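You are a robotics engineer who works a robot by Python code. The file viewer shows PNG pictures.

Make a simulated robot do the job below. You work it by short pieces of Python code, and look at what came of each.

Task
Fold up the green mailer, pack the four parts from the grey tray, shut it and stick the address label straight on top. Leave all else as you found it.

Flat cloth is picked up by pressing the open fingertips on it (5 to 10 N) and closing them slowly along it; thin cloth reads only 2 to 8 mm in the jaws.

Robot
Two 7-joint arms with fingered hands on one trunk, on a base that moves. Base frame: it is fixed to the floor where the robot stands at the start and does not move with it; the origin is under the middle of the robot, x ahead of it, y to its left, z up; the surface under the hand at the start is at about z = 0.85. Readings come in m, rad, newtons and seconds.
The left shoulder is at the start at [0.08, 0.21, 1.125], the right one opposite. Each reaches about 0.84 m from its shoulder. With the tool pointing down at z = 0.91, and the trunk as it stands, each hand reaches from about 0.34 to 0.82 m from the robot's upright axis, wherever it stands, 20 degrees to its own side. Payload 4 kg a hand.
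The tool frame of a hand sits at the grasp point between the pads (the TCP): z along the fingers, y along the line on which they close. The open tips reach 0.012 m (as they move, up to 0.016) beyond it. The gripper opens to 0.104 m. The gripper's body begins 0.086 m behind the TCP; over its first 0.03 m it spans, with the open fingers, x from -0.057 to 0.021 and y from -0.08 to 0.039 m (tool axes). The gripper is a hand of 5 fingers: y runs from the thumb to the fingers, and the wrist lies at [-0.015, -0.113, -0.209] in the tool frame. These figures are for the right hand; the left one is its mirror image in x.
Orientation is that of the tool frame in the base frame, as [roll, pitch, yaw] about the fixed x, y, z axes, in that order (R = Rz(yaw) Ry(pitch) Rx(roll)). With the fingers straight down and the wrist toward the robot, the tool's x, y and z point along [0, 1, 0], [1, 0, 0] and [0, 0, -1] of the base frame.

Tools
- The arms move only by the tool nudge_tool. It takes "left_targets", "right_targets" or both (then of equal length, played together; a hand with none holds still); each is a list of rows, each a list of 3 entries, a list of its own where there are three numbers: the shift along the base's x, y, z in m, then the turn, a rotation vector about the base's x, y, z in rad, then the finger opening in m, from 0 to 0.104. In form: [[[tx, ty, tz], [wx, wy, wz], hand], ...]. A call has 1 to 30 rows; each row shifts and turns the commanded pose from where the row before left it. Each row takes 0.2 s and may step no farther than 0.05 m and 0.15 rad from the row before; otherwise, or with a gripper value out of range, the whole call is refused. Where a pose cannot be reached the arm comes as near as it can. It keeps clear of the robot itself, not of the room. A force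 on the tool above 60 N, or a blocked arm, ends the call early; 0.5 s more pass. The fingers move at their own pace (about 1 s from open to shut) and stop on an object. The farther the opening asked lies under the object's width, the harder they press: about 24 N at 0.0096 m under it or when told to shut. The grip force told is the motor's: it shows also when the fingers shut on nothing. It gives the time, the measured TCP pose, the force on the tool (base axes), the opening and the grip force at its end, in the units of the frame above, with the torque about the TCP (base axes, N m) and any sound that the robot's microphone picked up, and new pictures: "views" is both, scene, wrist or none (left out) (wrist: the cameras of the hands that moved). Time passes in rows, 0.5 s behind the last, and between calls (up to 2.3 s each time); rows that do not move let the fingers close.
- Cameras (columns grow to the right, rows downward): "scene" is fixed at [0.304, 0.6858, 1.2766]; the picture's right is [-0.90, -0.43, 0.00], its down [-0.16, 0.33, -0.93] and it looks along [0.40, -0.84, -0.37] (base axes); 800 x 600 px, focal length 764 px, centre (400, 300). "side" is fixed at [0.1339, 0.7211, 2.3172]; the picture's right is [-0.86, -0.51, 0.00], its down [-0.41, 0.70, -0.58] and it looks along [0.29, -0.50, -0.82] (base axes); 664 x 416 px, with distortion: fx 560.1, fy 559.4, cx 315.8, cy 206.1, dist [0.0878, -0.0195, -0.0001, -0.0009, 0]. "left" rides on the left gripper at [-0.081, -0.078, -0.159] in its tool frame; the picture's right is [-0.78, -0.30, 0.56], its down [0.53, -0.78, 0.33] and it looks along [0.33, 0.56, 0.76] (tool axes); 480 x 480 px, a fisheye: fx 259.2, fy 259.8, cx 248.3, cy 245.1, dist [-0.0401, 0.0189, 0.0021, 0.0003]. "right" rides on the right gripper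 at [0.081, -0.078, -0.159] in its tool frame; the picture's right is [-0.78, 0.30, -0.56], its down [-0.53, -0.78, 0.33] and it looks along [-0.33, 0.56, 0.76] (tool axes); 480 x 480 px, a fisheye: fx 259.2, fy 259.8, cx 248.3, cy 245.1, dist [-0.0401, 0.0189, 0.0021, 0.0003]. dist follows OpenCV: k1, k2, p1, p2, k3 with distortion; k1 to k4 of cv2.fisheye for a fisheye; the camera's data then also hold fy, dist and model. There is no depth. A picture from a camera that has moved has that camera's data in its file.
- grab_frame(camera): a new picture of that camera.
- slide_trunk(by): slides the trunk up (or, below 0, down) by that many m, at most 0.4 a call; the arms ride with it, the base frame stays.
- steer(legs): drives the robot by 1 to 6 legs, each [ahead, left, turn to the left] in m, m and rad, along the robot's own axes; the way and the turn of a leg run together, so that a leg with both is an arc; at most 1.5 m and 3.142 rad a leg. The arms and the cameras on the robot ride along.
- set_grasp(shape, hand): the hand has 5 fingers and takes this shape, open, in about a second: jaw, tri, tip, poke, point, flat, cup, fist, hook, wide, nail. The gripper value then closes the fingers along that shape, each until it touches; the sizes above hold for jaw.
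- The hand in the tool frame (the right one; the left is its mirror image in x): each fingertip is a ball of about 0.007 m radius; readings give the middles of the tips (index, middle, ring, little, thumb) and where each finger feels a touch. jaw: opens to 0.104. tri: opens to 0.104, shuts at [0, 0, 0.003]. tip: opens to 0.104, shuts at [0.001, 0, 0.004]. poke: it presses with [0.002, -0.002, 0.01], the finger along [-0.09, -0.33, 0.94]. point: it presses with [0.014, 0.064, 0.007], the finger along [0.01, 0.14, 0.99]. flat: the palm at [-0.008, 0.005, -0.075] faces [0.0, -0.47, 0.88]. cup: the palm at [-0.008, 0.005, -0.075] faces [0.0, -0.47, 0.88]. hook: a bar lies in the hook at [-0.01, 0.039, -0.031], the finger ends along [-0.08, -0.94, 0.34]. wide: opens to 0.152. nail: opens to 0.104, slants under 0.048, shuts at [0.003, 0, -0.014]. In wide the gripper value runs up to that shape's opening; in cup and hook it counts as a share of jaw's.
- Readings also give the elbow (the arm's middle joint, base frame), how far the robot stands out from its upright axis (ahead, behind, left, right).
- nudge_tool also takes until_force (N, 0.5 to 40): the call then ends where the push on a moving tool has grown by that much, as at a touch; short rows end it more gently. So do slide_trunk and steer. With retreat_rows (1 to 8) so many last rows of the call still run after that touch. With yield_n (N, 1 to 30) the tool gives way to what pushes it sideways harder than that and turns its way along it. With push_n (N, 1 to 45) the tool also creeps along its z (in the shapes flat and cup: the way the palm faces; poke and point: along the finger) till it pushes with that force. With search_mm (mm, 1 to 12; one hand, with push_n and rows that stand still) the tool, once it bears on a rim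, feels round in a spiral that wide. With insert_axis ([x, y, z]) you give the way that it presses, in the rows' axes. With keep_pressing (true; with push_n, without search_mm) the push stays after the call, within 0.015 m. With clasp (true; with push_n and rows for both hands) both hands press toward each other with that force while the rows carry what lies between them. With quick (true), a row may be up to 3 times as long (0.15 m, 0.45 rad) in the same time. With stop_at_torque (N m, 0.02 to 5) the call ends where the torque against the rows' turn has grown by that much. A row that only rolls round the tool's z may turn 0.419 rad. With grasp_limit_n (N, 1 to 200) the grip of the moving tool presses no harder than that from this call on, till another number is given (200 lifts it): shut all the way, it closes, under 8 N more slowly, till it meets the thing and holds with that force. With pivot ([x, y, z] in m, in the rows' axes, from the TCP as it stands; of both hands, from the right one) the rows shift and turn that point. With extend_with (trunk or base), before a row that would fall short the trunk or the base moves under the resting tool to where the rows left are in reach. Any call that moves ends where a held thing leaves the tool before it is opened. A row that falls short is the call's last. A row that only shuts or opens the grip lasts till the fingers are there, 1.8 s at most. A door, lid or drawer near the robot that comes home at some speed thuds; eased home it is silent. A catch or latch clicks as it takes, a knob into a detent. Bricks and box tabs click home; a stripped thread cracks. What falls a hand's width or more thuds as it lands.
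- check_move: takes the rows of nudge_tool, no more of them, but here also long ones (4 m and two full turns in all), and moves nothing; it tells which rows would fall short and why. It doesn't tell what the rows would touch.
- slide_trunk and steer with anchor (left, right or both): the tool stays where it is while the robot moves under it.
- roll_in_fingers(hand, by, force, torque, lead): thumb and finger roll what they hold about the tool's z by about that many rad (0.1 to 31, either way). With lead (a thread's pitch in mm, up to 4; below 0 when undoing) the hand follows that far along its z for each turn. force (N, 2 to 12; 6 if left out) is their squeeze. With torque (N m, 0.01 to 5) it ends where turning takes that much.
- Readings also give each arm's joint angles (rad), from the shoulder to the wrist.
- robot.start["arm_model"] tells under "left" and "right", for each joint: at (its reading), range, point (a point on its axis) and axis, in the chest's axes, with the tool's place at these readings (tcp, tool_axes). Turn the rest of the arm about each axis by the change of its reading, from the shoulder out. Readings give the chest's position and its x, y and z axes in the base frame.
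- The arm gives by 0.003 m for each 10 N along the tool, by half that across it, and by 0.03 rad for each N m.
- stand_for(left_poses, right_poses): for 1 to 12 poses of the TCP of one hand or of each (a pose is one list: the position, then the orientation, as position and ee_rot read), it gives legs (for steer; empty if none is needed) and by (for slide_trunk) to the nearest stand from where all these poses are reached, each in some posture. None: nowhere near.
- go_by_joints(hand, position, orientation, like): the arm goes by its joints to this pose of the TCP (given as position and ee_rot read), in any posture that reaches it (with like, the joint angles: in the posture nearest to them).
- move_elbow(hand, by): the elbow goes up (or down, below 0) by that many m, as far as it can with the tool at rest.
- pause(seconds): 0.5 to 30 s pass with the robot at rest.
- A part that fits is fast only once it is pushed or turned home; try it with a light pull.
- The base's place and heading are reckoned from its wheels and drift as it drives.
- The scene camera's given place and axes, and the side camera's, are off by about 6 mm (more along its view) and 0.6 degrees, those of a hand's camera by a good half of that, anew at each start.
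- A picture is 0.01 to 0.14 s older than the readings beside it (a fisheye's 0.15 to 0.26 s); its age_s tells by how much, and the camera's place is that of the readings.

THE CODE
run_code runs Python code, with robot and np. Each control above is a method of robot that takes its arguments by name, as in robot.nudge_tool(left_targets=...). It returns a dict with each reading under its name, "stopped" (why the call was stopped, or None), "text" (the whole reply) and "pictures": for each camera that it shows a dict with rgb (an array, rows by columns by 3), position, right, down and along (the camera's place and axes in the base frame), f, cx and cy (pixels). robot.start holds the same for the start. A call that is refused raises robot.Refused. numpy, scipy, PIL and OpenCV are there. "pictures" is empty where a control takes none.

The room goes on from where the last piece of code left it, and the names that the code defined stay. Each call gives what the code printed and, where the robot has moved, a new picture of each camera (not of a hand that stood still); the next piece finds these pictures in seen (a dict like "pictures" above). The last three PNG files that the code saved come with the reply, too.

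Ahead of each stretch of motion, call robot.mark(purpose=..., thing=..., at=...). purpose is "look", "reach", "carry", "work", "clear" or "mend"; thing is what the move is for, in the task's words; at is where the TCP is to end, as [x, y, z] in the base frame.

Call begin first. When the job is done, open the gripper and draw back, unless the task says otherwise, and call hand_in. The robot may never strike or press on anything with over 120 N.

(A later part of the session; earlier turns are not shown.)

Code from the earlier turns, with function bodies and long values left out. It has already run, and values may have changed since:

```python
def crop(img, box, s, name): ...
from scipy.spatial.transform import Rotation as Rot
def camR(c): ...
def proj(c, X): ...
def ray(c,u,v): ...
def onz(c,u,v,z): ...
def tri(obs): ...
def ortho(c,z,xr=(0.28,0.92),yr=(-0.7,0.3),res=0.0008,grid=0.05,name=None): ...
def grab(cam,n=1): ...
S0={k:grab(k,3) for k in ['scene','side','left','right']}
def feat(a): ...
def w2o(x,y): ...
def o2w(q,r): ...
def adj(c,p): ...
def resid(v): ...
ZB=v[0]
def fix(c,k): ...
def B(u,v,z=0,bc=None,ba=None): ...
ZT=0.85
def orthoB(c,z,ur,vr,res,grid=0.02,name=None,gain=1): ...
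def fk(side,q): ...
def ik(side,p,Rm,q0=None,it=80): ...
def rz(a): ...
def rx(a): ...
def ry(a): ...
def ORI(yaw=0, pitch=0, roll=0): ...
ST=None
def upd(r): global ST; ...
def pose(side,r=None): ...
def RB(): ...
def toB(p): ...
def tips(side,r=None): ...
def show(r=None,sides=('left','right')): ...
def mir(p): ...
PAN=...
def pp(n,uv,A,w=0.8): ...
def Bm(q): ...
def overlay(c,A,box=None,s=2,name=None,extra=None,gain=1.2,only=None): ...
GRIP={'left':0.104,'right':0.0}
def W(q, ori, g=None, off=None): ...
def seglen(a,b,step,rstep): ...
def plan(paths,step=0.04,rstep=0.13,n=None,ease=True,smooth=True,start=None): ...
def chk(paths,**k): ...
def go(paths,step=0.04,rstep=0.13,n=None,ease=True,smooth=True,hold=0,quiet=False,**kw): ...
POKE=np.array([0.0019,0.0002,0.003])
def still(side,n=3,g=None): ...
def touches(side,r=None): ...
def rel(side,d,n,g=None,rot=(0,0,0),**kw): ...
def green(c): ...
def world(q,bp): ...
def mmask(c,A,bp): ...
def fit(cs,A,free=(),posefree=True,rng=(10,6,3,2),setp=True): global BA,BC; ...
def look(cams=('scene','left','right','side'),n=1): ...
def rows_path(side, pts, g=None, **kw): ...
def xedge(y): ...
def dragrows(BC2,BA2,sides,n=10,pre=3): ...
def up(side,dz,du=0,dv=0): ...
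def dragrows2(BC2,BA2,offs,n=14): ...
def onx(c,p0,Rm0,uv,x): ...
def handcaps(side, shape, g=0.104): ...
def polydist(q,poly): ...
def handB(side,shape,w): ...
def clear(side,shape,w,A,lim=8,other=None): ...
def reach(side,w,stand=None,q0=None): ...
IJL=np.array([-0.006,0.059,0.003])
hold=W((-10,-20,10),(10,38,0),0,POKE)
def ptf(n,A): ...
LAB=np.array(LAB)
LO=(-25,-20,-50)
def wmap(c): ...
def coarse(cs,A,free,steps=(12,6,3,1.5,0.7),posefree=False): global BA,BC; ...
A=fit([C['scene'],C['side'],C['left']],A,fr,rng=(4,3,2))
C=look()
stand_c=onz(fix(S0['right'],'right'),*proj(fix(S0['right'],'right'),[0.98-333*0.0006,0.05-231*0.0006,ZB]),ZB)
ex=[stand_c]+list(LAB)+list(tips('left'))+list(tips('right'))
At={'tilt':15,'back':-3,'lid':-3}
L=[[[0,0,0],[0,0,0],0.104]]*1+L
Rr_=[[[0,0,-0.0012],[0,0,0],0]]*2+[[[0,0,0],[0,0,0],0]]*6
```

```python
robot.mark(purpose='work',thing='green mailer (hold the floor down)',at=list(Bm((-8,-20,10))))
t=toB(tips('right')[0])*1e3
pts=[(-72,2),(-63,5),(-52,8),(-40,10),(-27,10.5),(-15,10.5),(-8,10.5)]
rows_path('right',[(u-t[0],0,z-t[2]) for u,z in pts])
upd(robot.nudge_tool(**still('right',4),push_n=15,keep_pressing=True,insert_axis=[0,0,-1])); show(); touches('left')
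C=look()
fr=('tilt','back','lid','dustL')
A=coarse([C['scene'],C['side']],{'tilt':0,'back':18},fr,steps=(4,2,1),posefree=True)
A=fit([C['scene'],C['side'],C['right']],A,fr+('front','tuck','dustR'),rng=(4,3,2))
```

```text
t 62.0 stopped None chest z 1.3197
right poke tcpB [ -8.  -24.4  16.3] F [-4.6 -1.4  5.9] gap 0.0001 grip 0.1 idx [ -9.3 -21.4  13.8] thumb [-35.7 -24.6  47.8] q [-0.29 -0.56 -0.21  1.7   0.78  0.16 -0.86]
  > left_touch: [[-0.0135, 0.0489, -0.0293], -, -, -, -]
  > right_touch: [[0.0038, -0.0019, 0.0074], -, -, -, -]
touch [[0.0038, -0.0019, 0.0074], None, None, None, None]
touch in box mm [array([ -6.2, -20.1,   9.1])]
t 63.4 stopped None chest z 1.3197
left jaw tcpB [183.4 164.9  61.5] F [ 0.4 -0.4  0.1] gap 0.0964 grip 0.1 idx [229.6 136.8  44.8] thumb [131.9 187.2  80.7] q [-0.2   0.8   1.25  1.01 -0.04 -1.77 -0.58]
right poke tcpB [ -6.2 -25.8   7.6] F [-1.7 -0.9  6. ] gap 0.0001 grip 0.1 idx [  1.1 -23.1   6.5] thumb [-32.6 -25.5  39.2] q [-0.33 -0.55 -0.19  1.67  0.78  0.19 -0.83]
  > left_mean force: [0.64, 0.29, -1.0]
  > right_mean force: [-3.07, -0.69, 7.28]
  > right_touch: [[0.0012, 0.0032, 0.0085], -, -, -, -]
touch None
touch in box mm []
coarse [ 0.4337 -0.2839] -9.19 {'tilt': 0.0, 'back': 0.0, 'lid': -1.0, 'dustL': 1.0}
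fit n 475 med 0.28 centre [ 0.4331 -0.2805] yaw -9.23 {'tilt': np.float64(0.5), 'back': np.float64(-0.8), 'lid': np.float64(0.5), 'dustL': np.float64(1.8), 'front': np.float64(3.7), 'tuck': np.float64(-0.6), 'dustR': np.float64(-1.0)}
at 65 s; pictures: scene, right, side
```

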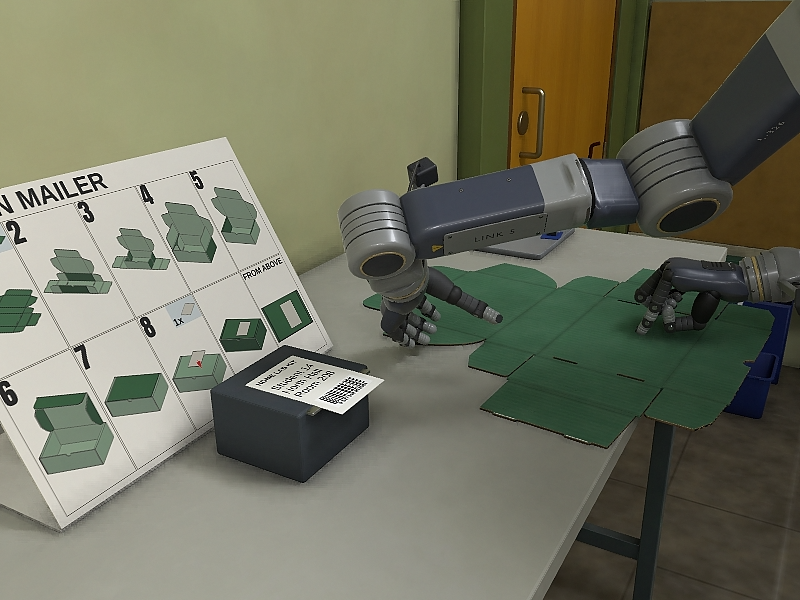

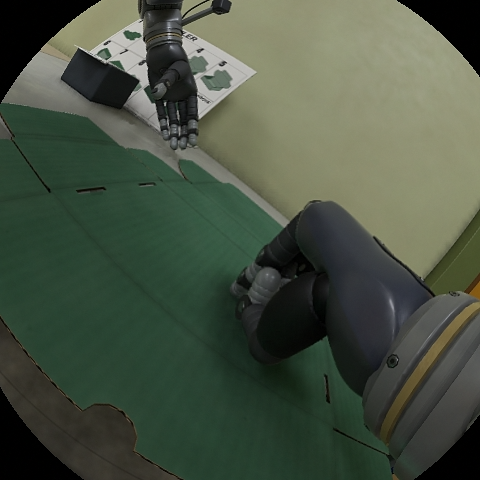

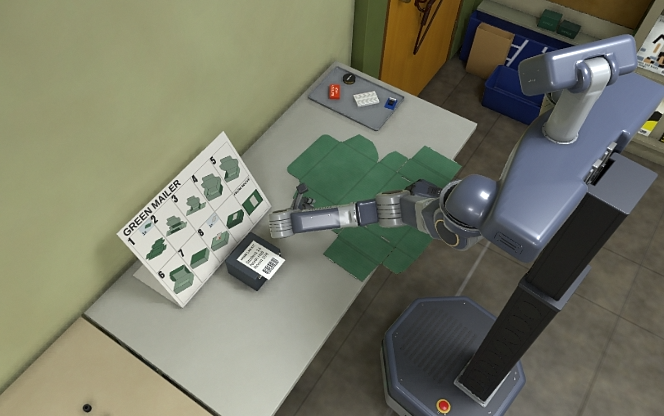

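```python
def edgeB():
    a=toB([xedge(-0.27),-0.27,ZT])*1e3; b=toB([xedge(0),0,ZT])*1e3; d=(b-a)/np.linalg.norm(b-a); return a-d*a[1]/d[1],d
def ptf(n,A):
    par,h,ax,_=PAN[n]
    if par is None:
        if not A.get('tilt',0): return np.eye(3),np.zeros(3)
        h,d=edgeB(); Ri=Rot.from_rotvec(-d*np.radians(A['tilt'])).as_matrix(); return Ri,h-Ri@h
    Rp,tp=ptf(par,A); Ri=Rot.from_rotvec(np.array([*ax,0.])*np.radians(A.get(n,0))).as_matrix(); h=np.array([h[0],h[1],0.8])
    return Rp@Ri, Rp@(h-Ri@h)+tp
A=fit([C['scene'],C['side'],C['right']],{},('front',),rng=(3,2))
print(edgeB()); upd(robot.grab_frame(camera='side')); show(); print(ST['right_fingertips'])
def onpanel(n,uv,A,psi,g,w=1.2,slant=0):
    Rp,tp=ptf(n,A); return W(pp(n,[uv],A,w)[0],Rp@rx(slant)@ORI(0,-90,-90+psi),g)
At={'tilt':18,'back':-3,'lid':-2}
for H in (1.32,1.26):
  for psi in (-20,-10,0):
    for v_ in (200,128):
        w=onpanel('lid',(222,v_),At,psi,0.045); Xw,X,Rr,Nn=handB('left','jaw',w)
        dl=(np.linalg.norm(Xw[:,None]-np.r_[np.linspace(LAB[2],LAB[3],8),np.linspace(LAB[2],LAB[1],8),np.linspace(LAB[0],LAB[3],8)][None],axis=-1).min(1)*1e3-Rr).min()
        print(H,psi,np.round(toB(w[0])*1e3),reach('left',w,[0.075,-0.1956,H,-0.212]),'label %.0f'%dl,clear('left','jaw',w,At))
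hold=W((5,-10,10),(5,19,0),0,POKE); print(reach('right',hold))
for th,psi in [(25,-10),(45,0),(70,15),(90,28),(110,35),(125,40)]:
    a={'back':th}; w=onpanel('lid',(222,128),a,psi,0.01); print(th,np.round(toB(w[0])*1e3),reach('left',w),clear('left','jaw',w,a,lim=5,other=('right','poke',hold)),'| hold:',clear('right','poke',hold,a))
```

```text
fit n 461 med 0.31 centre [ 0.4336 -0.2818] yaw -9.24 {'front': np.float64(1.6)}
(array([-58.3313,   0.    ,   0.    ]), array([-0.0946,  0.9955,  0.    ]))
Traceback (most recent call last):
  File "code35", line 12, in <module>
    print(edgeB()); upd(robot.grab_frame(camera='side')); show(); print(ST['right_fingertips'])
                                                          ~~~~^^
  File "code8", line 15, in show
    print('t',r['clock'],'stopped',r['stopped'],'chest z',r['chest position'][2])
              ~^^^^^^^^^
KeyError: 'clock'
at 67 s; pictures: none, as the robot has not moved
```

```python
upd(robot.pause(seconds=0.5)); show(); print(ST['right_fingertips'])
def onpanel(n,uv,A,psi,g,w=1.2,slant=0):
    Rp,tp=ptf(n,A); return W(pp(n,[uv],A,w)[0],Rp@rx(slant)@ORI(0,-90,-90+psi),g)
LABP=np.r_[np.linspace(LAB[2],LAB[3],8),np.linspace(LAB[2],LAB[1],8),np.linspace(LAB[0],LAB[3],8)]
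def dlab(side,shape,w):
    Xw,X,Rr,Nn=handB(side,shape,w); return 'label %.0f'%(np.linalg.norm(Xw[:,None]-LABP[None],axis=-1).min(1)*1e3-Rr).min()
At={'tilt':18,'back':-3,'lid':-2}
for H in (1.32,1.26):
  for psi in (-20,-10,0):
    for v_ in (200,128):
        w=onpanel('lid',(222,v_),At,psi,0.045)
        print(H,psi,np.round(toB(w[0])*1e3),reach('left',w,[0.075,-0.1956,H,-0.212]),dlab('left','jaw',w),clear('left','jaw',w,At))
hold=W((5,-10,10),(5,19,0),0,POKE); print(reach('right',hold))
for th,psi in [(25,-10),(45,0),(70,15),(90,28),(110,35),(125,40)]:
    a={'back':th}; w=onpanel('lid',(222,128),a,psi,0.01); print(th,np.round(toB(w[0])*1e3),reach('left',w),clear('left','jaw',w,a,lim=3,other=('right','poke',hold)),'| hold:',clear('right','poke',hold,a))
```

```text
t 69.5 stopped None chest z 1.3197
left jaw tcpB [147.3 190.3  62.1] F [-0.4 -0.1  0.8] gap 0.0967 grip 0.0 idx [199.5 167.9  45.1] thumb [ 93.5 206.3  81.3] q [-0.2   0.8   1.25  1.01 -0.04 -1.76 -0.58]
right poke tcpB [-14.9 -22.7   9.6] F [ 0.9 -0.3 14.4] gap 0.0001 grip 0.1 idx [-11.1 -19.5   8.6] thumb [-41.6 -25.6  40.9] q [-0.35 -0.54 -0.18  1.66  0.78  0.21 -0.82]
  > left_mean force: [-0.15, -0.19, 0.32]
  > right_mean force: [1.32, -1.6, 14.49]
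  > right_touch: [[0.0055, 0.0043, 0.0102], -, -, -, -]
[[0.0018, 0.0032, 0.0035], [-0.009, -0.0033, -0.047], [-0.0246, -0.0079, -0.0555], [-0.038, -0.0086, -0.0626], [0.0059, -0.0029, -0.0407]]
1.32 -20 [210. 199.  84.] e0.000 q[-0.2  0.6  1.2  1.   0.4 -1.6  1. ] label 47 
1.32 -20 [210. 127.  82.] e0.000 q[-0.4  0.6  1.2  1.1  0.4 -1.5  1.1] label 89 earBL:palm 2;
1.32 -10 [210. 199.  84.] e0.000 q[-0.   0.7  1.   0.9  0.3 -1.7  0.9] label 48 
1.32 -10 [210. 127.  82.] e0.000 q[-0.3  0.7  1.1  1.   0.3 -1.6  1. ] label 88 
1.32 0 [210. 199.  84.] e0.000 q[ 0.1  0.8  0.9  0.7  0.2 -1.7  0.8] label 51 
1.32 0 [210. 127.  82.] e0.000 q[-0.1  0.8  1.   0.8  0.2 -1.7  0.9] label 93 
1.26 -20 [210. 199.  84.] e0.000 q[-0.2  0.7  1.3  1.2  0.3 -1.8  1.1] label 47 
1.26 -20 [210. 127.  82.] e0.000 q[-0.5  0.7  1.3  1.3  0.3 -1.7  1.2] label 89 earBL:palm 2;
1.26 -10 [210. 199.  84.] e0.000 q[-0.1  0.8  1.1  1.1  0.2 -1.9  1. ] label 48 
1.26 -10 [210. 127.  82.] e0.000 q[-0.3  0.7  1.2  1.2  0.3 -1.8  1.1] label 88 
1.26 0 [210. 199.  84.] e0.000 q[ 0.   0.9  1.   0.9  0.1 -1.9  0.9] label 51 
1.26 0 [210. 127.  82.] e0.000 q[-0.2  0.8  1.   1.   0.2 -1.8  1. ] label 93 
e0.000 q[ 0.7 -0.7 -0.8  1.8 -0.5 -0.3 -0. ]
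25 [208. 128.  62.] e0.000 q[-0.2  0.6  1.1  0.9  0.5 -1.5  0.8]  | hold: floor:idx1 0; table:idx1 2;
45 [180. 128. 102.] e0.000 q[-0.3  0.5  0.9  1.1  0.8 -1.5  0.5]  | hold: floor:idx1 0; table:idx1 2;
70 [128. 128. 135.] e0.000 q[-0.2  0.2  0.6  1.5  1.  -1.4  0.3]  | hold: floor:idx1 0; table:idx1 2;
90 [ 79. 128. 144.] e0.000 q[-1.   0.6  2.   1.8  0.6 -1.8 -0.5]  | hold: floor:idx1 0; table:idx1 2;
110 [ 30. 128. 135.] e0.000 q[-1.4 -1.   0.7  1.9  0.3  0.2  1.2]  | hold: floor:idx1 0; table:idx1 2;
125 [ -3. 128. 118.] e0.000 q[-1.  -0.8  0.5  1.8 -0.   0.4  1. ] dustL:palm -0; | hold: lid:palm -9; lid:ring0 -3; lid:mid0 -3; lid:lit0 -1; floor:idx1 0; lid:lit1 0; table:idx1 2; lid:idx0 3; back:ring0 3; lid:ring1 3; back:lit0 4; back:mid0 4; back:ring1 4; back:lit1 5; lid:mid1 6; back:mid1 6;
at 70 s; pictures: scene, side
```

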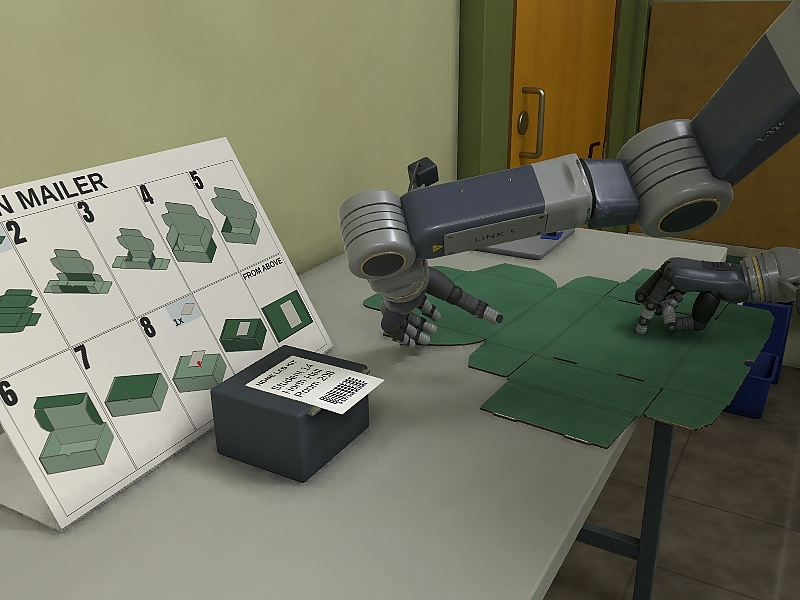

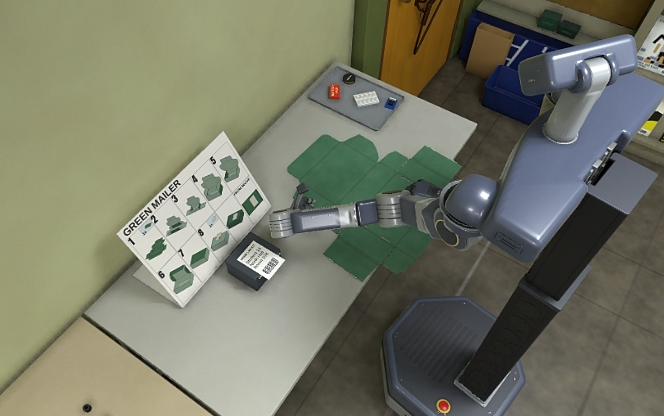

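```python
At={'tilt':17,'back':-3,'lid':-2}
wr=onpanel('lid',(222,205),At,-8,0.055)
pa={'left':[W((180,215,80),(-18,-40,-65),0.085),wr],'right':[up('right',14,-4),W((-75,-45,24),(12,25,0),0,POKE),W((-92,-50,14),(12,25,0),0,POKE)]}
chk(pa)
for t in np.linspace(0,1,5):
    pass
robot.mark(purpose='mend',thing='green mailer (tip it again, hand to the lid flap)',at=list(wr[0]))
go(pa)
t=toB(tips('right')[0])*1e3
rel('right',(-93-t[0],0,-3.5-t[2]),7)
C=look()
fr=('tilt','back','lid')
A=coarse([C['scene'],C['side'],C['left']],At,fr,steps=(4,2,1))
A=fit([C['scene'],C['side'],C['right']],A,fr+('front',),rng=(4,3,2)); show()
print(pp('dustL',[(222,178),(222,128)],A))
overlay(C['left'],A,None,2,'a.png',extra=tips('left'))
```

```text
14 rows: every row is in reach
left fingertips at the last pose, as now bent (base frame): [[0.692, -0.118, 0.872], [0.675, -0.119, 0.869], [0.659, -0.114, 0.864], [0.644, -0.094, 0.864], [0.662, -0.115, 0.988]]
right fingertips at the last pose, as now bent (base frame): [[0.332, -0.313, 0.854], [0.308, -0.326, 0.898], [0.302, -0.342, 0.903], [0.3, -0.355, 0.91], [0.311, -0.31, 0.892]]
t 76.0 stopped None chest z 1.3192
left jaw tcpB [210.  203.8  79.9] F [-1.   0.3 -0.1] gap 0.0543 grip 0.2 idx [224.5 200.2  47.1] thumb [203.6 200.  113.9] q [-0.06  0.91  1.47  0.82 -0.2  -1.72  0.72]
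right poke tcpB [-95.8 -49.9   9.2] F [1.6 0.4 2.7] gap 0.0001 grip 0.1 idx [-94.8 -46.6   6.7] thumb [-116.   -48.    45.1] q [ 0.03 -0.86 -0.31  1.86  0.73  0.07 -0.98]
  > right_touch: [[0.0053, 0.0008, 0.0097], -, -, -, -]
t 77.7 stopped None chest z 1.3192
right poke tcpB [-95.7 -50.7  -2.3] F [-0.4 -0.8  3.3] gap 0.0001 grip 0.1 idx [-97.  -48.5  -4.9] thumb [-115.8  -48.8   33.6] q [ 0.01 -0.83 -0.31  1.81  0.74  0.09 -0.96]
  > right_touch: [[0.0047, 0.002, 0.0096], -, -, -, -]
touch [[0.0047, 0.002, 0.0096], None, None, None, None]
touch in box mm [array([-91. , -45. , -10.3])]
coarse [ 0.4336 -0.2818] -9.24 {'tilt': 21.0, 'back': -5.0, 'lid': 0.0}
fit n 359 med 0.45 centre [ 0.4251 -0.2838] yaw -9.17 {'tilt': np.float64(17.3), 'back': np.float64(3.7), 'lid': np.float64(-5.6), 'front': np.float64(-7.2)}
t 77.7 stopped None chest z 1.3192
left jaw tcpB [218.5 207.3  79.8] F [ 1.1 -0.7 -0.3] gap 0.0543 grip 0.1 idx [232.9 203.8  47. ] thumb [212.1 203.5 113.8] q [-0.06  0.92  1.47  0.82 -0.2  -1.72  0.72]
right poke tcpB [-87.7 -47.2  -2.3] F [-0.4 -0.8  3.3] gap 0.0001 grip 0.1 idx [-89.  -45.   -4.9] thumb [-107.8  -45.3   33.6] q [ 0.01 -0.83 -0.31  1.81  0.74  0.09 -0.96]
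  > right_touch: [[0.0047, 0.002, 0.0096], -, -, -, -]
[[207.8507 176.6926  88.6822]
 [208.0611 126.7124  87.2942]]
at 78 s; pictures: scene, right, left, side, a.png
```

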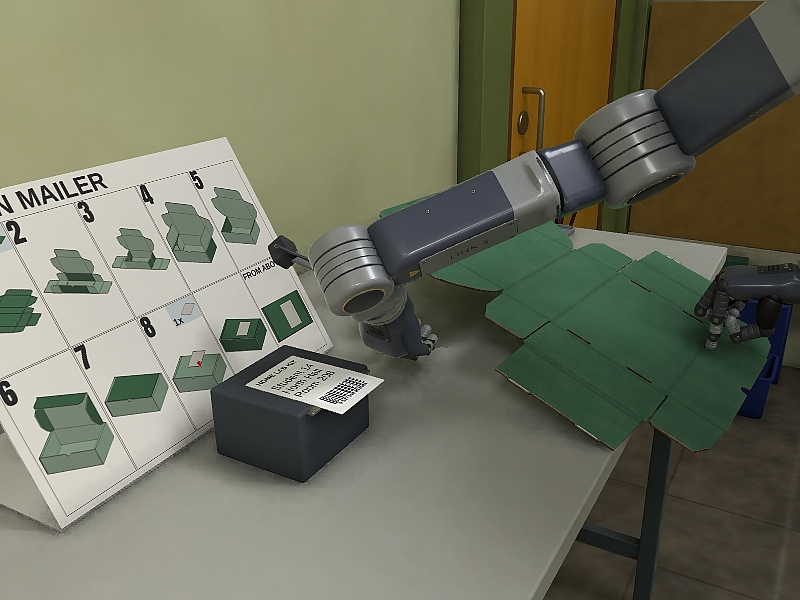

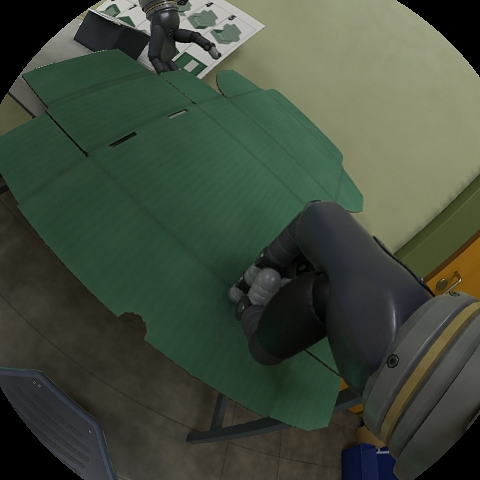

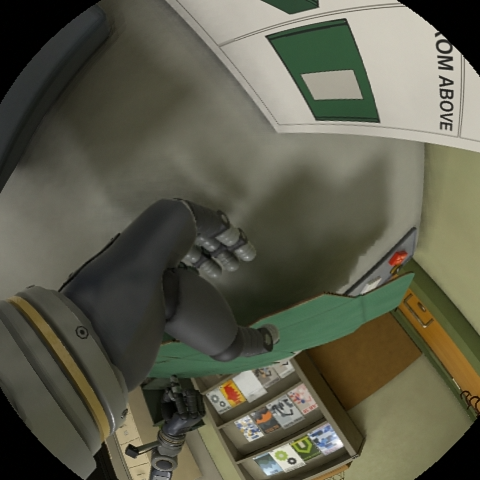

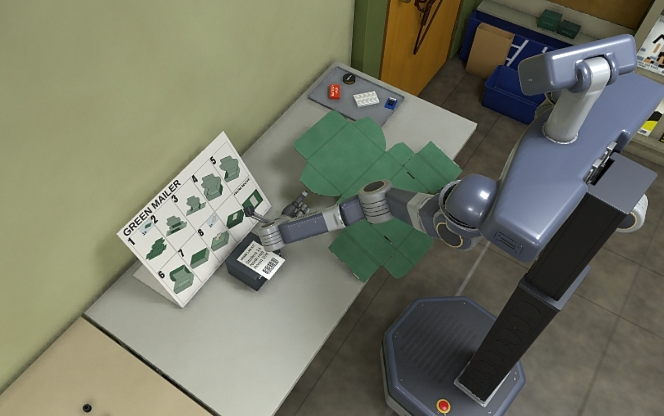

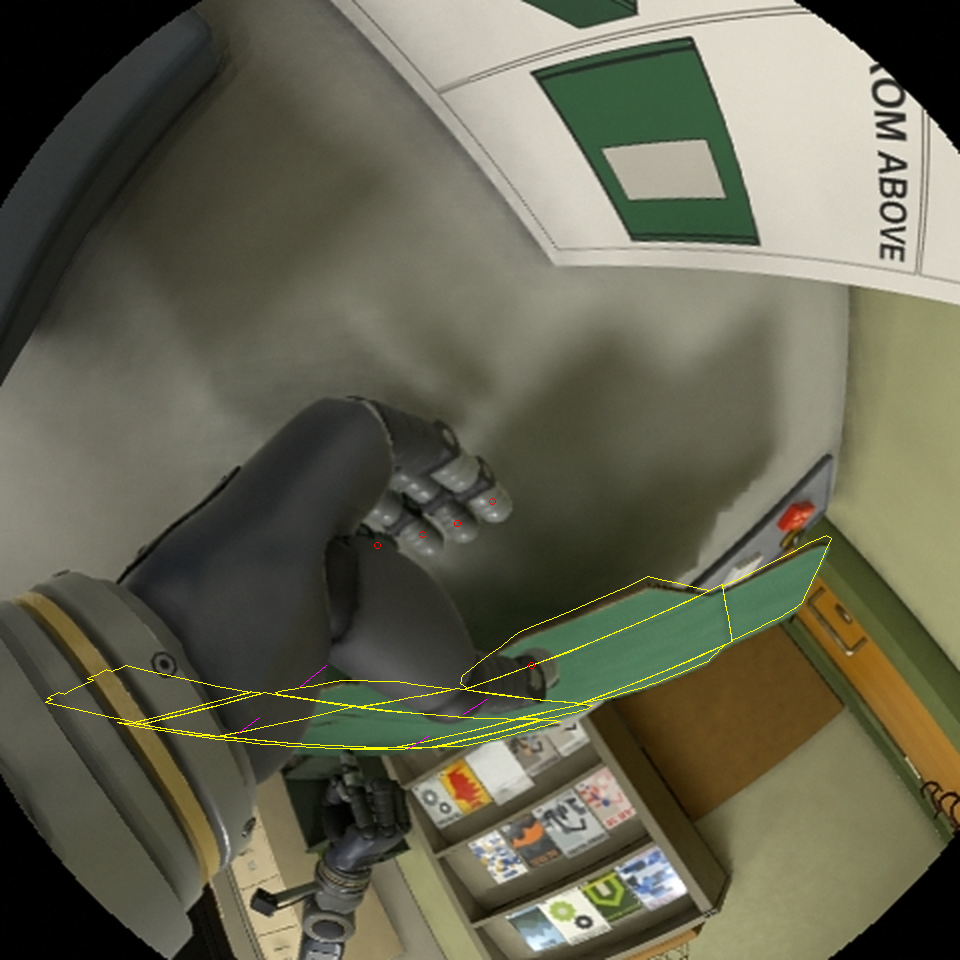

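```python
w=onpanel('lid',(222,130),A,-8,0.05,w=2.5)
print(np.round(toB(w[0])*1e3,1),clear('left','jaw',w,A))
robot.mark(purpose='reach',thing='green mailer lid (pinch its flap)',at=list(w[0]))
go({'left':[w]},step=0.02,quiet=True)
upd(robot.nudge_tool(**still('left',1,0.0),grasp_limit_n=14)); GRIP['left']=0.0; show(); touches('left'); print(ST['left_fingertips'])
```

```text
[207.6 128.7  89. ] 
t 82.3 stopped None chest z 1.321
left jaw tcpB [207.4 128.2  89.4] F [ 0.8 -0.1  0.1] gap 0.0 grip 14.2 idx [215.  126.   88.4] thumb [205.5 126.   99.3] q [-0.38  0.89  1.6   1.05 -0.1  -1.68  0.73]
right poke tcpB [-87.8 -45.9  -2.8] F [-3.6 -0.8  1.8] gap 0.0001 grip 0.0 idx [-83.7 -43.6  -5.3] thumb [-107.9  -44.2   33.2] q [ 0.01 -0.83 -0.31  1.81  0.74  0.09 -0.96]
  > left_mean force: [0.13, 0.01, 0.09]
  > left_touch: [[-0.0068, -0.0026, 0.0041], [0.0107, -0.0024, 0.0031], [0.0286, -0.0028, 0.0012], [0.0426, -0.0027, -0.0122], [0.0001, -0.0048, 0.0018]]
  > right_mean force: [-3.75, -0.11, 2.64]
  > right_touch: [[-0.0001, 0.006, 0.0107], -, -, -, -]
touch [[-0.0068, -0.0026, 0.0041], [0.0107, -0.0024, 0.0031], [0.0286, -0.0028, 0.0012], [0.0426, -0.0027, -0.0122], [0.0001, -0.0048, 0.0018]]
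touch in box mm [array([213.8, 125. ,  93.8]), array([197. , 123.6,  88.9]), array([179.6, 123.1,  84.4]), array([164.4, 134.4,  80.4]), array([206.3, 126.3,  94. ])]
[[-0.0066, 0.0029, 0.0032], [0.011, 0.003, 0.003], [0.0275, 0.0028, 0.0006], [0.0434, 0.0021, -0.0113], [-0.0005, -0.0101, 0.0021]]
at 82 s; pictures: scene, left, side
```

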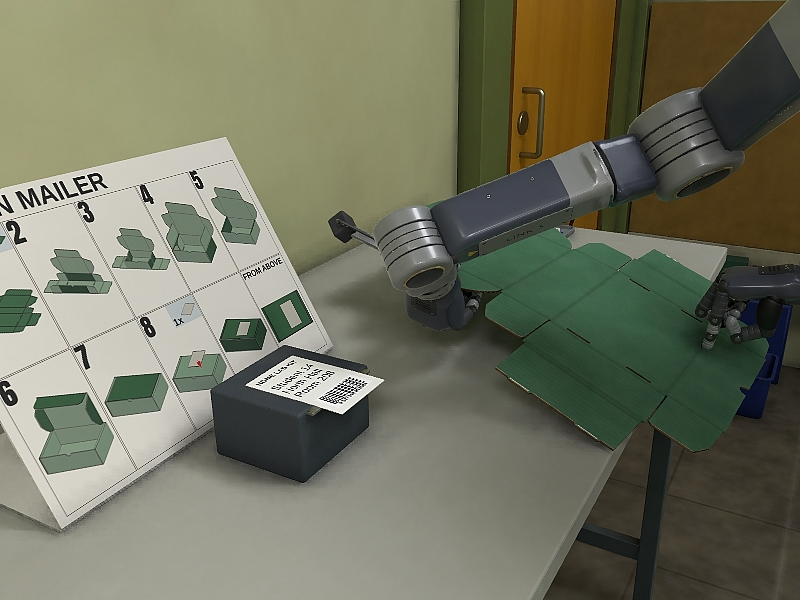

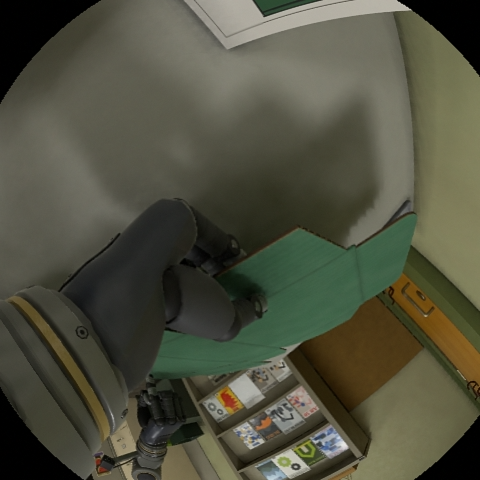

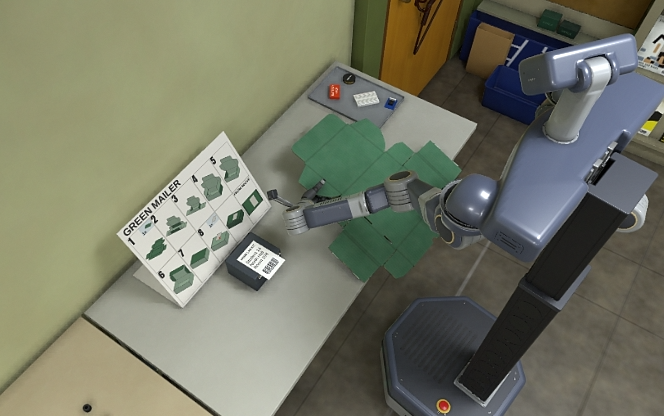

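```python
C=look(); A=fit([C['scene'],C['side'],C['right']],A,('tilt','back','lid','front'),rng=(4,3,2))
def relto(side,n,A):
    Rp,tp=ptf(n,A); p,Rm=pose(side); return Rp.T@(toB(p)*1e3-tp), Rp.T@RB().T@Rm
def fromrel(n,A,rl,g=None,psi=0):
    Rp,tp=ptf(n,A); return W(Rp@rl[0]+tp,Rp@rz(-psi)@rl[1],g)
RL=relto('left','lid',A); print(RL[0])
BC,BA=np.array([xedge(-0.280)+0.068,-0.280]),np.radians(-4)
A2=dict(A); A2['tilt']=A['tilt']-0.5
wl=fromrel('lid',A2,RL,0.0); print(wl[0]-pose('left')[0])
HO=(8,30,0); hold=W((0,-10,9.5),HO,0,POKE)
for th in (120,125,130): print(th,clear('right','poke',hold,{'back':th},lim=4))
pa={'left':[up('left',0.5),wl],'right':[up('right',22,2),W((-35,-20,42),HO,0,POKE),W((-3,-10,39),HO,0,POKE)]}
chk(pa)
robot.mark(purpose='work',thing='green mailer (square it, hold the floor)',at=list(hold[0]))
go(pa,step=0.018)
C=look(); A=fit([C['scene'],C['side'],C['right']],A2,('tilt','back','lid','front'),rng=(8,6,4,3,2)); show()
```

```text
fit n 423 med 0.25 centre [ 0.4268 -0.2817] yaw -9.14 {'tilt': np.float64(21.5), 'back': np.float64(-3.1), 'lid': np.float64(-4.7), 'front': np.float64(-0.9)}
[221.3087 127.0538  -1.7477]
[ 0.008   0.0226 -0.0001]
120 floor:idx1 -1; table:idx1 2;
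125 floor:idx1 -1; table:idx1 2;
130 lid:palm -3; floor:idx1 -1; lid:lit0 1; table:idx1 2; lid:lit1 2; lid:ring0 3; lid:mid0 3;
5 rows: every row is in reach
left fingertips at the last pose, as now bent (base frame): [[0.667, -0.17, 0.937], [0.649, -0.172, 0.932], [0.633, -0.17, 0.928], [0.617, -0.159, 0.925], [0.657, -0.17, 0.948]]
right fingertips at the last pose, as now bent (base frame): [[0.444, -0.29, 0.888], [0.414, -0.303, 0.929], [0.407, -0.319, 0.934], [0.405, -0.333, 0.94], [0.416, -0.288, 0.924]]
t 84.7 stopped None chest z 1.3193
left jaw tcpB [207.8 126.1  86.9] F [ 0.2 -0.1  0.6] gap 0.0 grip 14.8 idx [215.9 122.4  86.7] thumb [206.  124.1  96.9] q [-0.34  0.88  1.62  1.06 -0.08 -1.68  0.74]
right poke tcpB [ -3.5 -12.7  39.7] F [ 0.6 -0.6  0.8] gap 0.0001 grip 0.0 idx [ -2.6 -10.5  36.9] thumb [-27.  -10.1  73.5] q [ 0.48 -0.67 -0.61  1.79  0.63 -0.14 -1.06]
  > left_touch: [[-0.0067, -0.001, 0.0038], [0.0113, -0.002, 0.0042], [0.0271, -0.0023, -0.0006], [0.042, -0.004, -0.012], [0.0004, -0.0052, 0.0015]]
  > right_touch: [[0.0055, 0.0026, 0.0112], -, -, -, -]
fit n 220 med 0.29 centre [ 0.4384 -0.2588] yaw -7.04 {'tilt': np.float64(20.0), 'back': np.float64(-2.3), 'lid': np.float64(-7.1), 'front': np.float64(18.6)}
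t 84.7 stopped None chest z 1.3193
left jaw tcpB [208.5 116.6  86.9] F [ 0.2 -0.1  0.6] gap 0.0 grip 14.8 idx [216.8 113.4  86.7] thumb [206.7 114.5  96.9] q [-0.34  0.88  1.62  1.06 -0.08 -1.68  0.74]
right poke tcpB [  4.8 -33.2  39.7] F [ 0.7 -0.5  0.8] gap 0.0001 grip 0.0 idx [  5.6 -31.   36.9] thumb [-18.7 -31.9  73.5] q [ 0.48 -0.67 -0.61  1.79  0.63 -0.14 -1.06]
  > left_touch: [[-0.0067, -0.001, 0.0038], [0.0113, -0.002, 0.0042], [0.0271, -0.0023, -0.0006], [0.042, -0.004, -0.012], [0.0004, -0.0052, 0.0015]]
  > right_touch: [[0.0055, 0.0026, 0.0112], -, -, -, -]
at 85 s; pictures: scene, right, left, side
```

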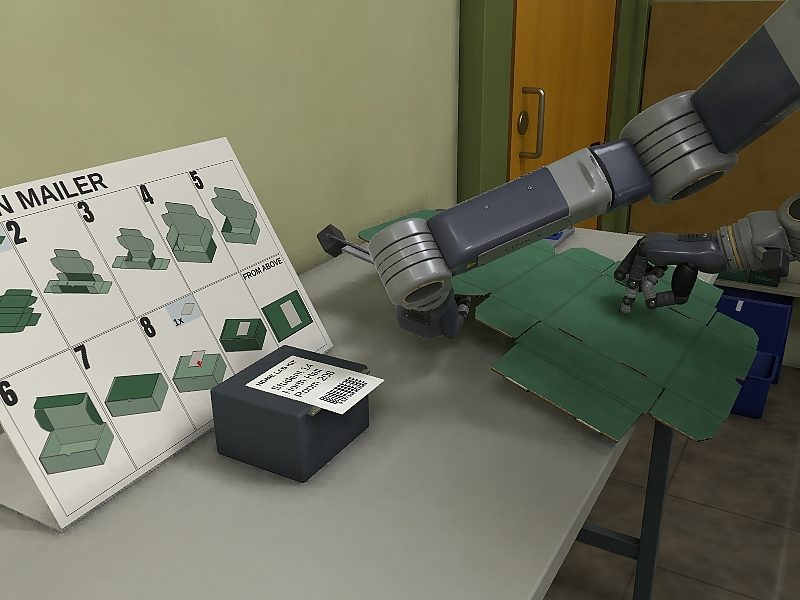

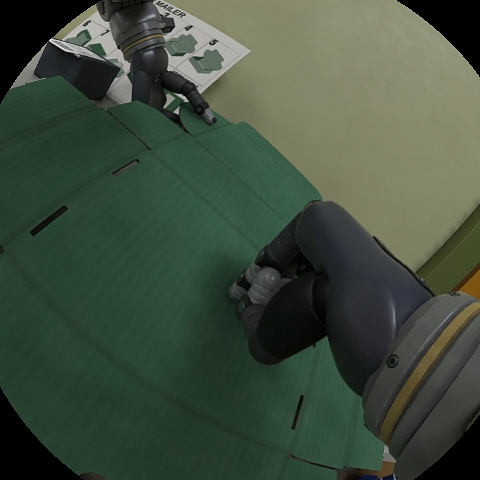

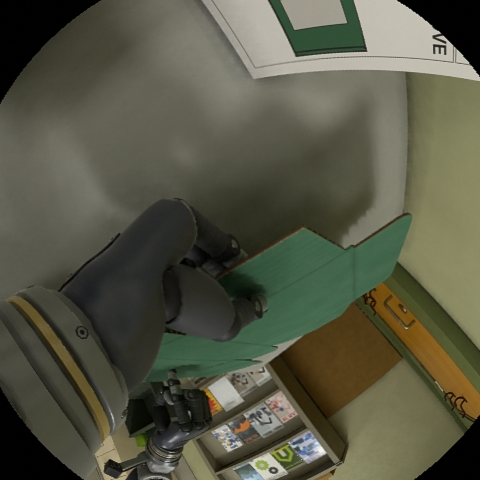

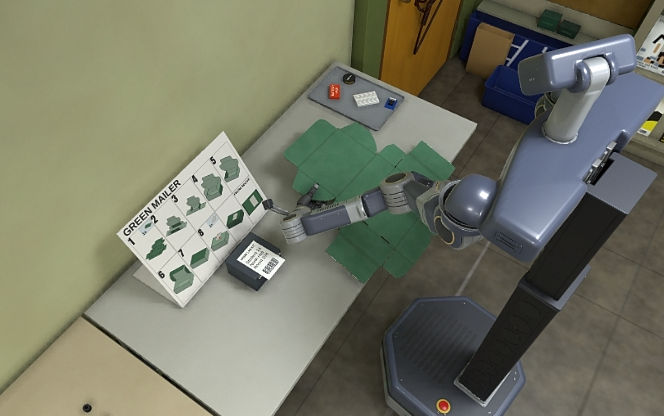

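```python
BC,BA=np.array([xedge(-0.280)+0.068,-0.280]),np.radians(-4)
A=coarse([C['scene'],C['side']],A2,('tilt','back','lid'),steps=(4,2,1),posefree=True)
A=fit([C['scene'],C['side']],A,('tilt','back','lid','front','sideL','sideR','dustL'),rng=(4,3,2))
RL2=relto('left','lid',A); print(RL2[0])
overlay(C['scene'],A,(320,180,800,480),2,'a.png')
wl=fromrel('lid',{'back':32,'lid':6},RL2,0.0); print(np.round(toB(pose('left')[0])*1e3,1),np.round(toB(wl[0])*1e3,1),np.round(toB(tips('right')[0])*1e3,1))
```

```text
coarse [ 0.4375 -0.281 ] -6.86 {'tilt': 17.0, 'back': -6.1, 'lid': 3.3}
fit n 280 med 0.25 centre [ 0.4385 -0.2678] yaw -6.89 {'tilt': np.float64(16.6), 'back': np.float64(-0.3), 'lid': np.float64(-3.6), 'front': np.float64(10.4), 'sideL': np.float64(7.4), 'sideR': np.float64(-0.3), 'dustL': np.float64(9.2)}
[220.4968 125.6593   9.4358]
[207.6 124.9  86.9] [189.7 125.7  88.3] [  4.4 -22.1  36.9]
at 85 s; pictures: a.png
```

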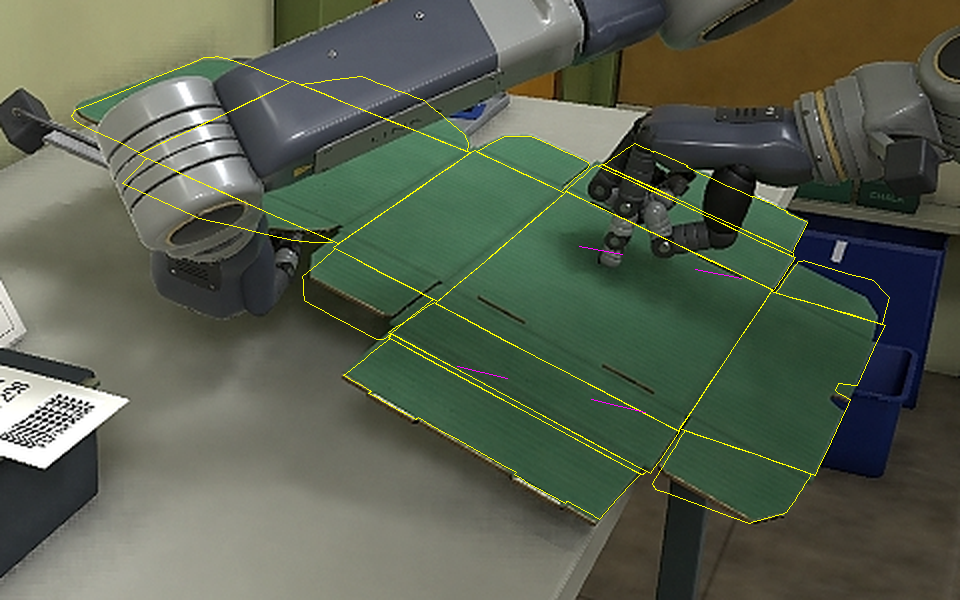

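```python
wl=fromrel('lid',{'back':35,'lid':6},RL,0.0); wl=(wl[0]+RB()@np.array([0,-0.002,0]),wl[1],0.0)
print(np.round(toB(wl[0])*1e3,1))
robot.mark(purpose='work',thing='green mailer back wall',at=list(wl[0]))
go({'left':[wl],'right':[W((4,-20,7),HO,0,POKE)]},n=8)
upd(robot.nudge_tool(**still('right',5),push_n=17,keep_pressing=True,insert_axis=[0,0,-1])); show()
C=look()
A=coarse([C['scene'],C['side'],C['right']],{'back':35,'lid':6},('back','lid'),steps=(4,2,1),posefree=True)
A=fit([C['scene'],C['side'],C['right']],A,('tilt','back','lid','front'),rng=(4,3,2))
```

```text
[192.9 125.1  86.1]
t 86.6 stopped None chest z 1.3198
left jaw tcpB [192.4 126.8  86.2] F [ 0.9  0.9 -1.1] gap 0.0 grip 14.3 idx [201.1 124.2  88.6] thumb [186.8 125.1  92.9] q [-0.38  0.77  1.71  1.07  0.25 -1.64  0.25]
right poke tcpB [  3.6 -21.8  14.4] F [-2.3 -2.1  8. ] gap 0.0001 grip 0.0 idx [  6.5 -19.4  11.9] thumb [-20.  -19.   48.1] q [ 0.46 -0.63 -0.63  1.68  0.66  0.01 -1.04]
  > left_touch: [[-0.0074, -0.0005, 0.0036], [0.0096, -0.002, 0.0041], [0.0257, -0.0025, 0.0006], -, [0.0006, -0.0035, 0.0023]]
  > right_touch: [[0.0038, 0.0039, 0.0108], -, -, -, -]
t 88.1 stopped None chest z 1.3209
left jaw tcpB [190.8 125.6  85.1] F [-2.1 -1.2 -0.5] gap 0.0 grip 13.7 idx [197.8 122.4  86.1] thumb [185.2 122.4  91.7] q [-0.38  0.77  1.71  1.06  0.25 -1.64  0.25]
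right poke tcpB [  3.5 -21.5  10.4] F [-2.1 -0.6 15. ] gap 0.0001 grip 0.1 idx [  8.5 -19.5   8.5] thumb [-20.2 -18.8  44. ] q [ 0.43 -0.61 -0.62  1.66  0.66  0.04 -1.02]
  > left_mean force: [-0.67, -0.1, -0.24]
  > left_touch: [[-0.0052, -0.0002, 0.0041], [0.0099, -0.0013, 0.0039], [0.0263, -0.0032, -0.0004], [0.0438, -0.0036, -0.012], [0.0011, -0.0037, 0.0021]]
  > right_mean force: [-1.45, -1.09, 12.42]
  > right_touch: [[0.0046, 0.0061, 0.0111], -, -, -, -]
coarse [ 0.4335 -0.2688] -6.89 {'back': 31.0, 'lid': 10.0}
fit n 420 med 0.29 centre [ 0.4351 -0.2693] yaw -6.88 {'tilt': np.float64(-0.4), 'back': np.float64(35.2), 'lid': np.float64(4.8), 'front': np.float64(0.6)}
at 88 s; pictures: scene, right, left, side
```

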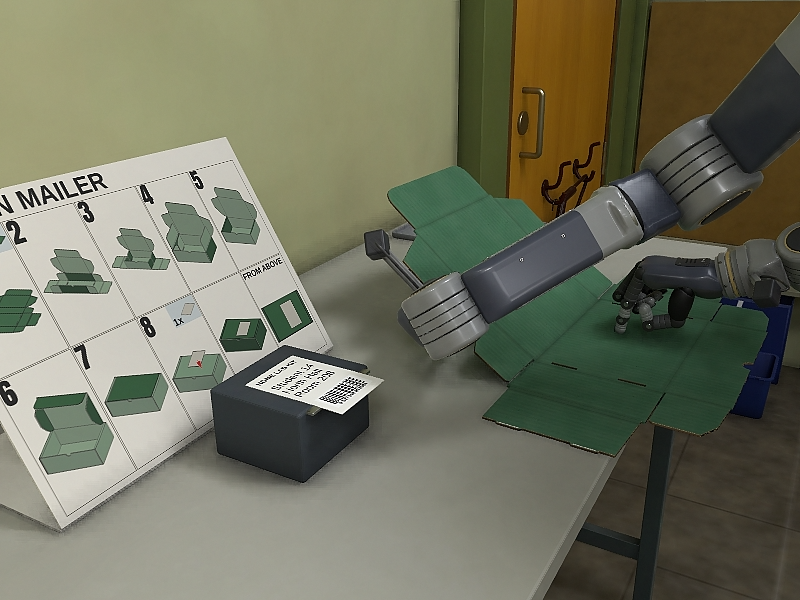

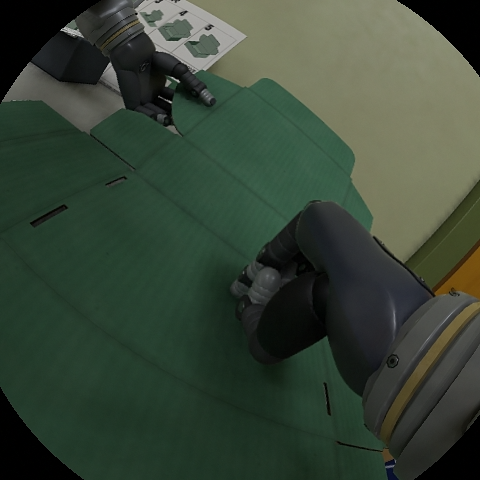

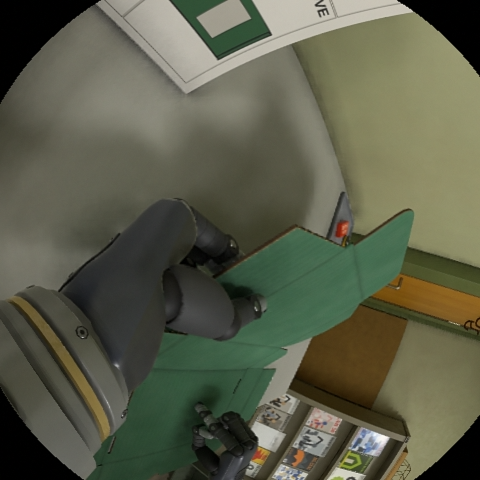

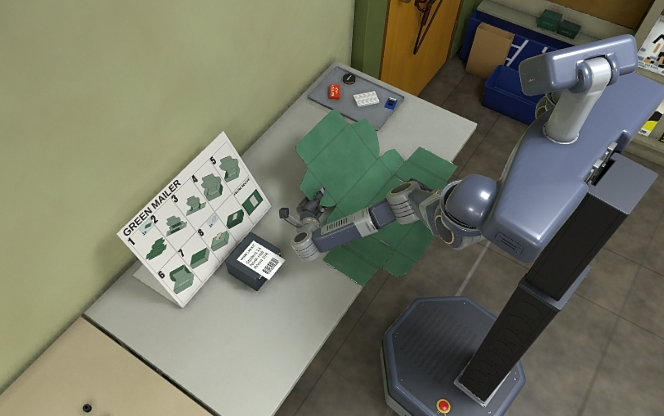

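```python
hold=(pose('right')[0],pose('right')[1],0); print(np.round(toB(tips('right')[0])*1e3,1),np.round(relto('left','lid',A)[0],1))
path=[]
for th,psi in [(45,0),(60,10),(75,20),(90,28),(105,35),(117,38)]:
    a={'back':th,'lid':4}; w=onpanel('lid',(222,127),a,psi,0.012,w=4.5); path.append(w)
    print(th,np.round(toB(w[0])*1e3),clear('left','jaw',w,a,lim=0,other=('right','poke',hold)),'| hold:',clear('right','poke',hold,a,lim=3))
chk({'left':path},step=0.02)
```

```text
[ 11.7 -17.7   8.5] [222.3 127.4  -0.7]
45 [174. 127. 108.]  | hold: floor:idx1 -2; table:idx1 0;
60 [143. 127. 128.]  | hold: floor:idx1 -2; table:idx1 0;
75 [108. 127. 141.]  | hold: floor:idx1 -2; table:idx1 0;
90 [ 71. 127. 143.]  | hold: floor:idx1 -2; table:idx1 0;
105 [ 34. 127. 136.]  | hold: floor:idx1 -2; table:idx1 0;
117 [  7. 127. 124.] dustL:palm -1; | hold: floor:idx1 -2; table:idx1 0;
15 rows: every row is in reach
left fingertips at the last pose, as now bent (base frame): [[0.46, -0.151, 0.979], [0.467, -0.142, 0.969], [0.474, -0.129, 0.959], [0.477, -0.11, 0.954], [0.452, -0.145, 0.969]]
at 88 s; pictures: scene, side
```

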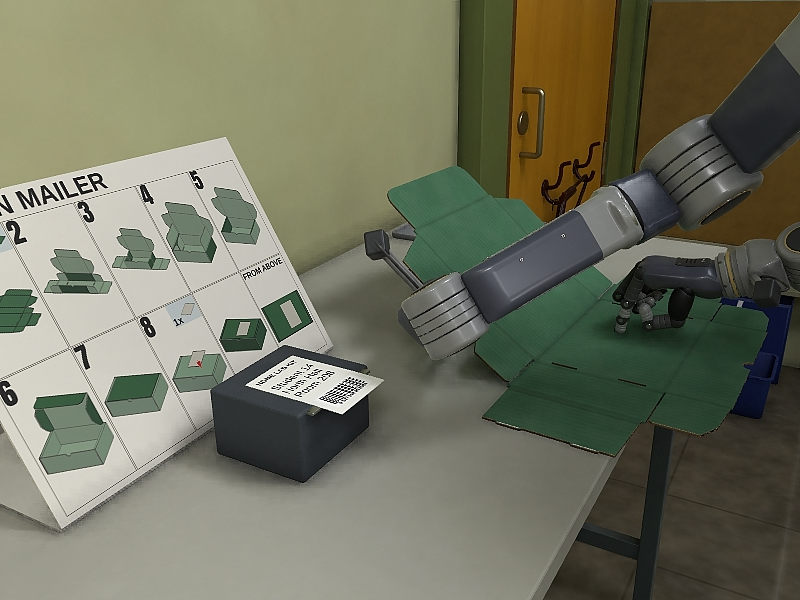

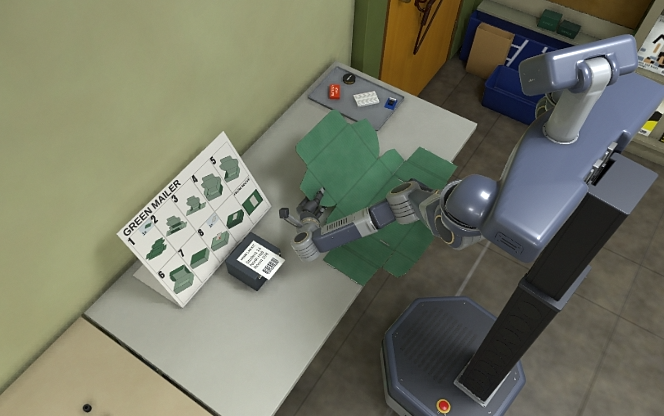

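```python
GRIP['left']=0.012
robot.mark(purpose='work',thing='green mailer back wall',at=list(path[-1][0]))
go({'left':path},step=0.02,hold=3); show(sides=['right'])
C=look()
A=coarse([C['scene'],C['side'],C['right']],{'back':117,'lid':4},('back','lid'),steps=(4,2,1),posefree=True)
A=fit([C['scene'],C['side'],C['right']],A,('tilt','back','lid','front'),rng=(4,3,2))
```

```text
t 93.6 stopped None chest z 1.3202
left jaw tcpB [  9.2 127.4 125.5] F [ 1.2 -0.4  1. ] gap 0.0135 grip 0.0 idx [ 19.1 121.1 133.9] thumb [ -2.2 124.5 116.4] q [-0.29 -0.59  0.42  1.84  1.95 -0.73 -1.11]
  > left_mean force: [0.72, 0.13, 1.35]
  > left_touch: [[-0.0062, 0.0075, 0.0042], -, -, -, -]
  > right_mean force: [2.7, 0.2, 16.26]
  > right_touch: [[0.0043, 0.0015, 0.0095], -, -, -, -]
t 93.6 stopped None chest z 1.3202
right poke tcpB [  8.5 -19.8   9.4] F [ 2.4  0.6 15.9] gap 0.0001 grip 0.0 idx [ 10.1 -17.4   7.9] thumb [-15.5 -17.1  42.9] q [ 0.43 -0.61 -0.62  1.65  0.67  0.04 -1.02]
  > left_mean force: [0.72, 0.13, 1.35]
  > left_touch: [[-0.0062, 0.0075, 0.0042], -, -, -, -]
  > right_mean force: [2.7, 0.2, 16.26]
  > right_touch: [[0.0043, 0.0015, 0.0095], -, -, -, -]
coarse [ 0.4351 -0.2653] -6.88 {'back': 114.0, 'lid': 6.0}
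fit n 387 med 0.46 centre [ 0.4361 -0.2695] yaw -6.3 {'tilt': np.float64(-0.2), 'back': np.float64(115.1), 'lid': np.float64(4.7), 'front': np.float64(0.1)}
at 94 s; pictures: scene, left, side
```

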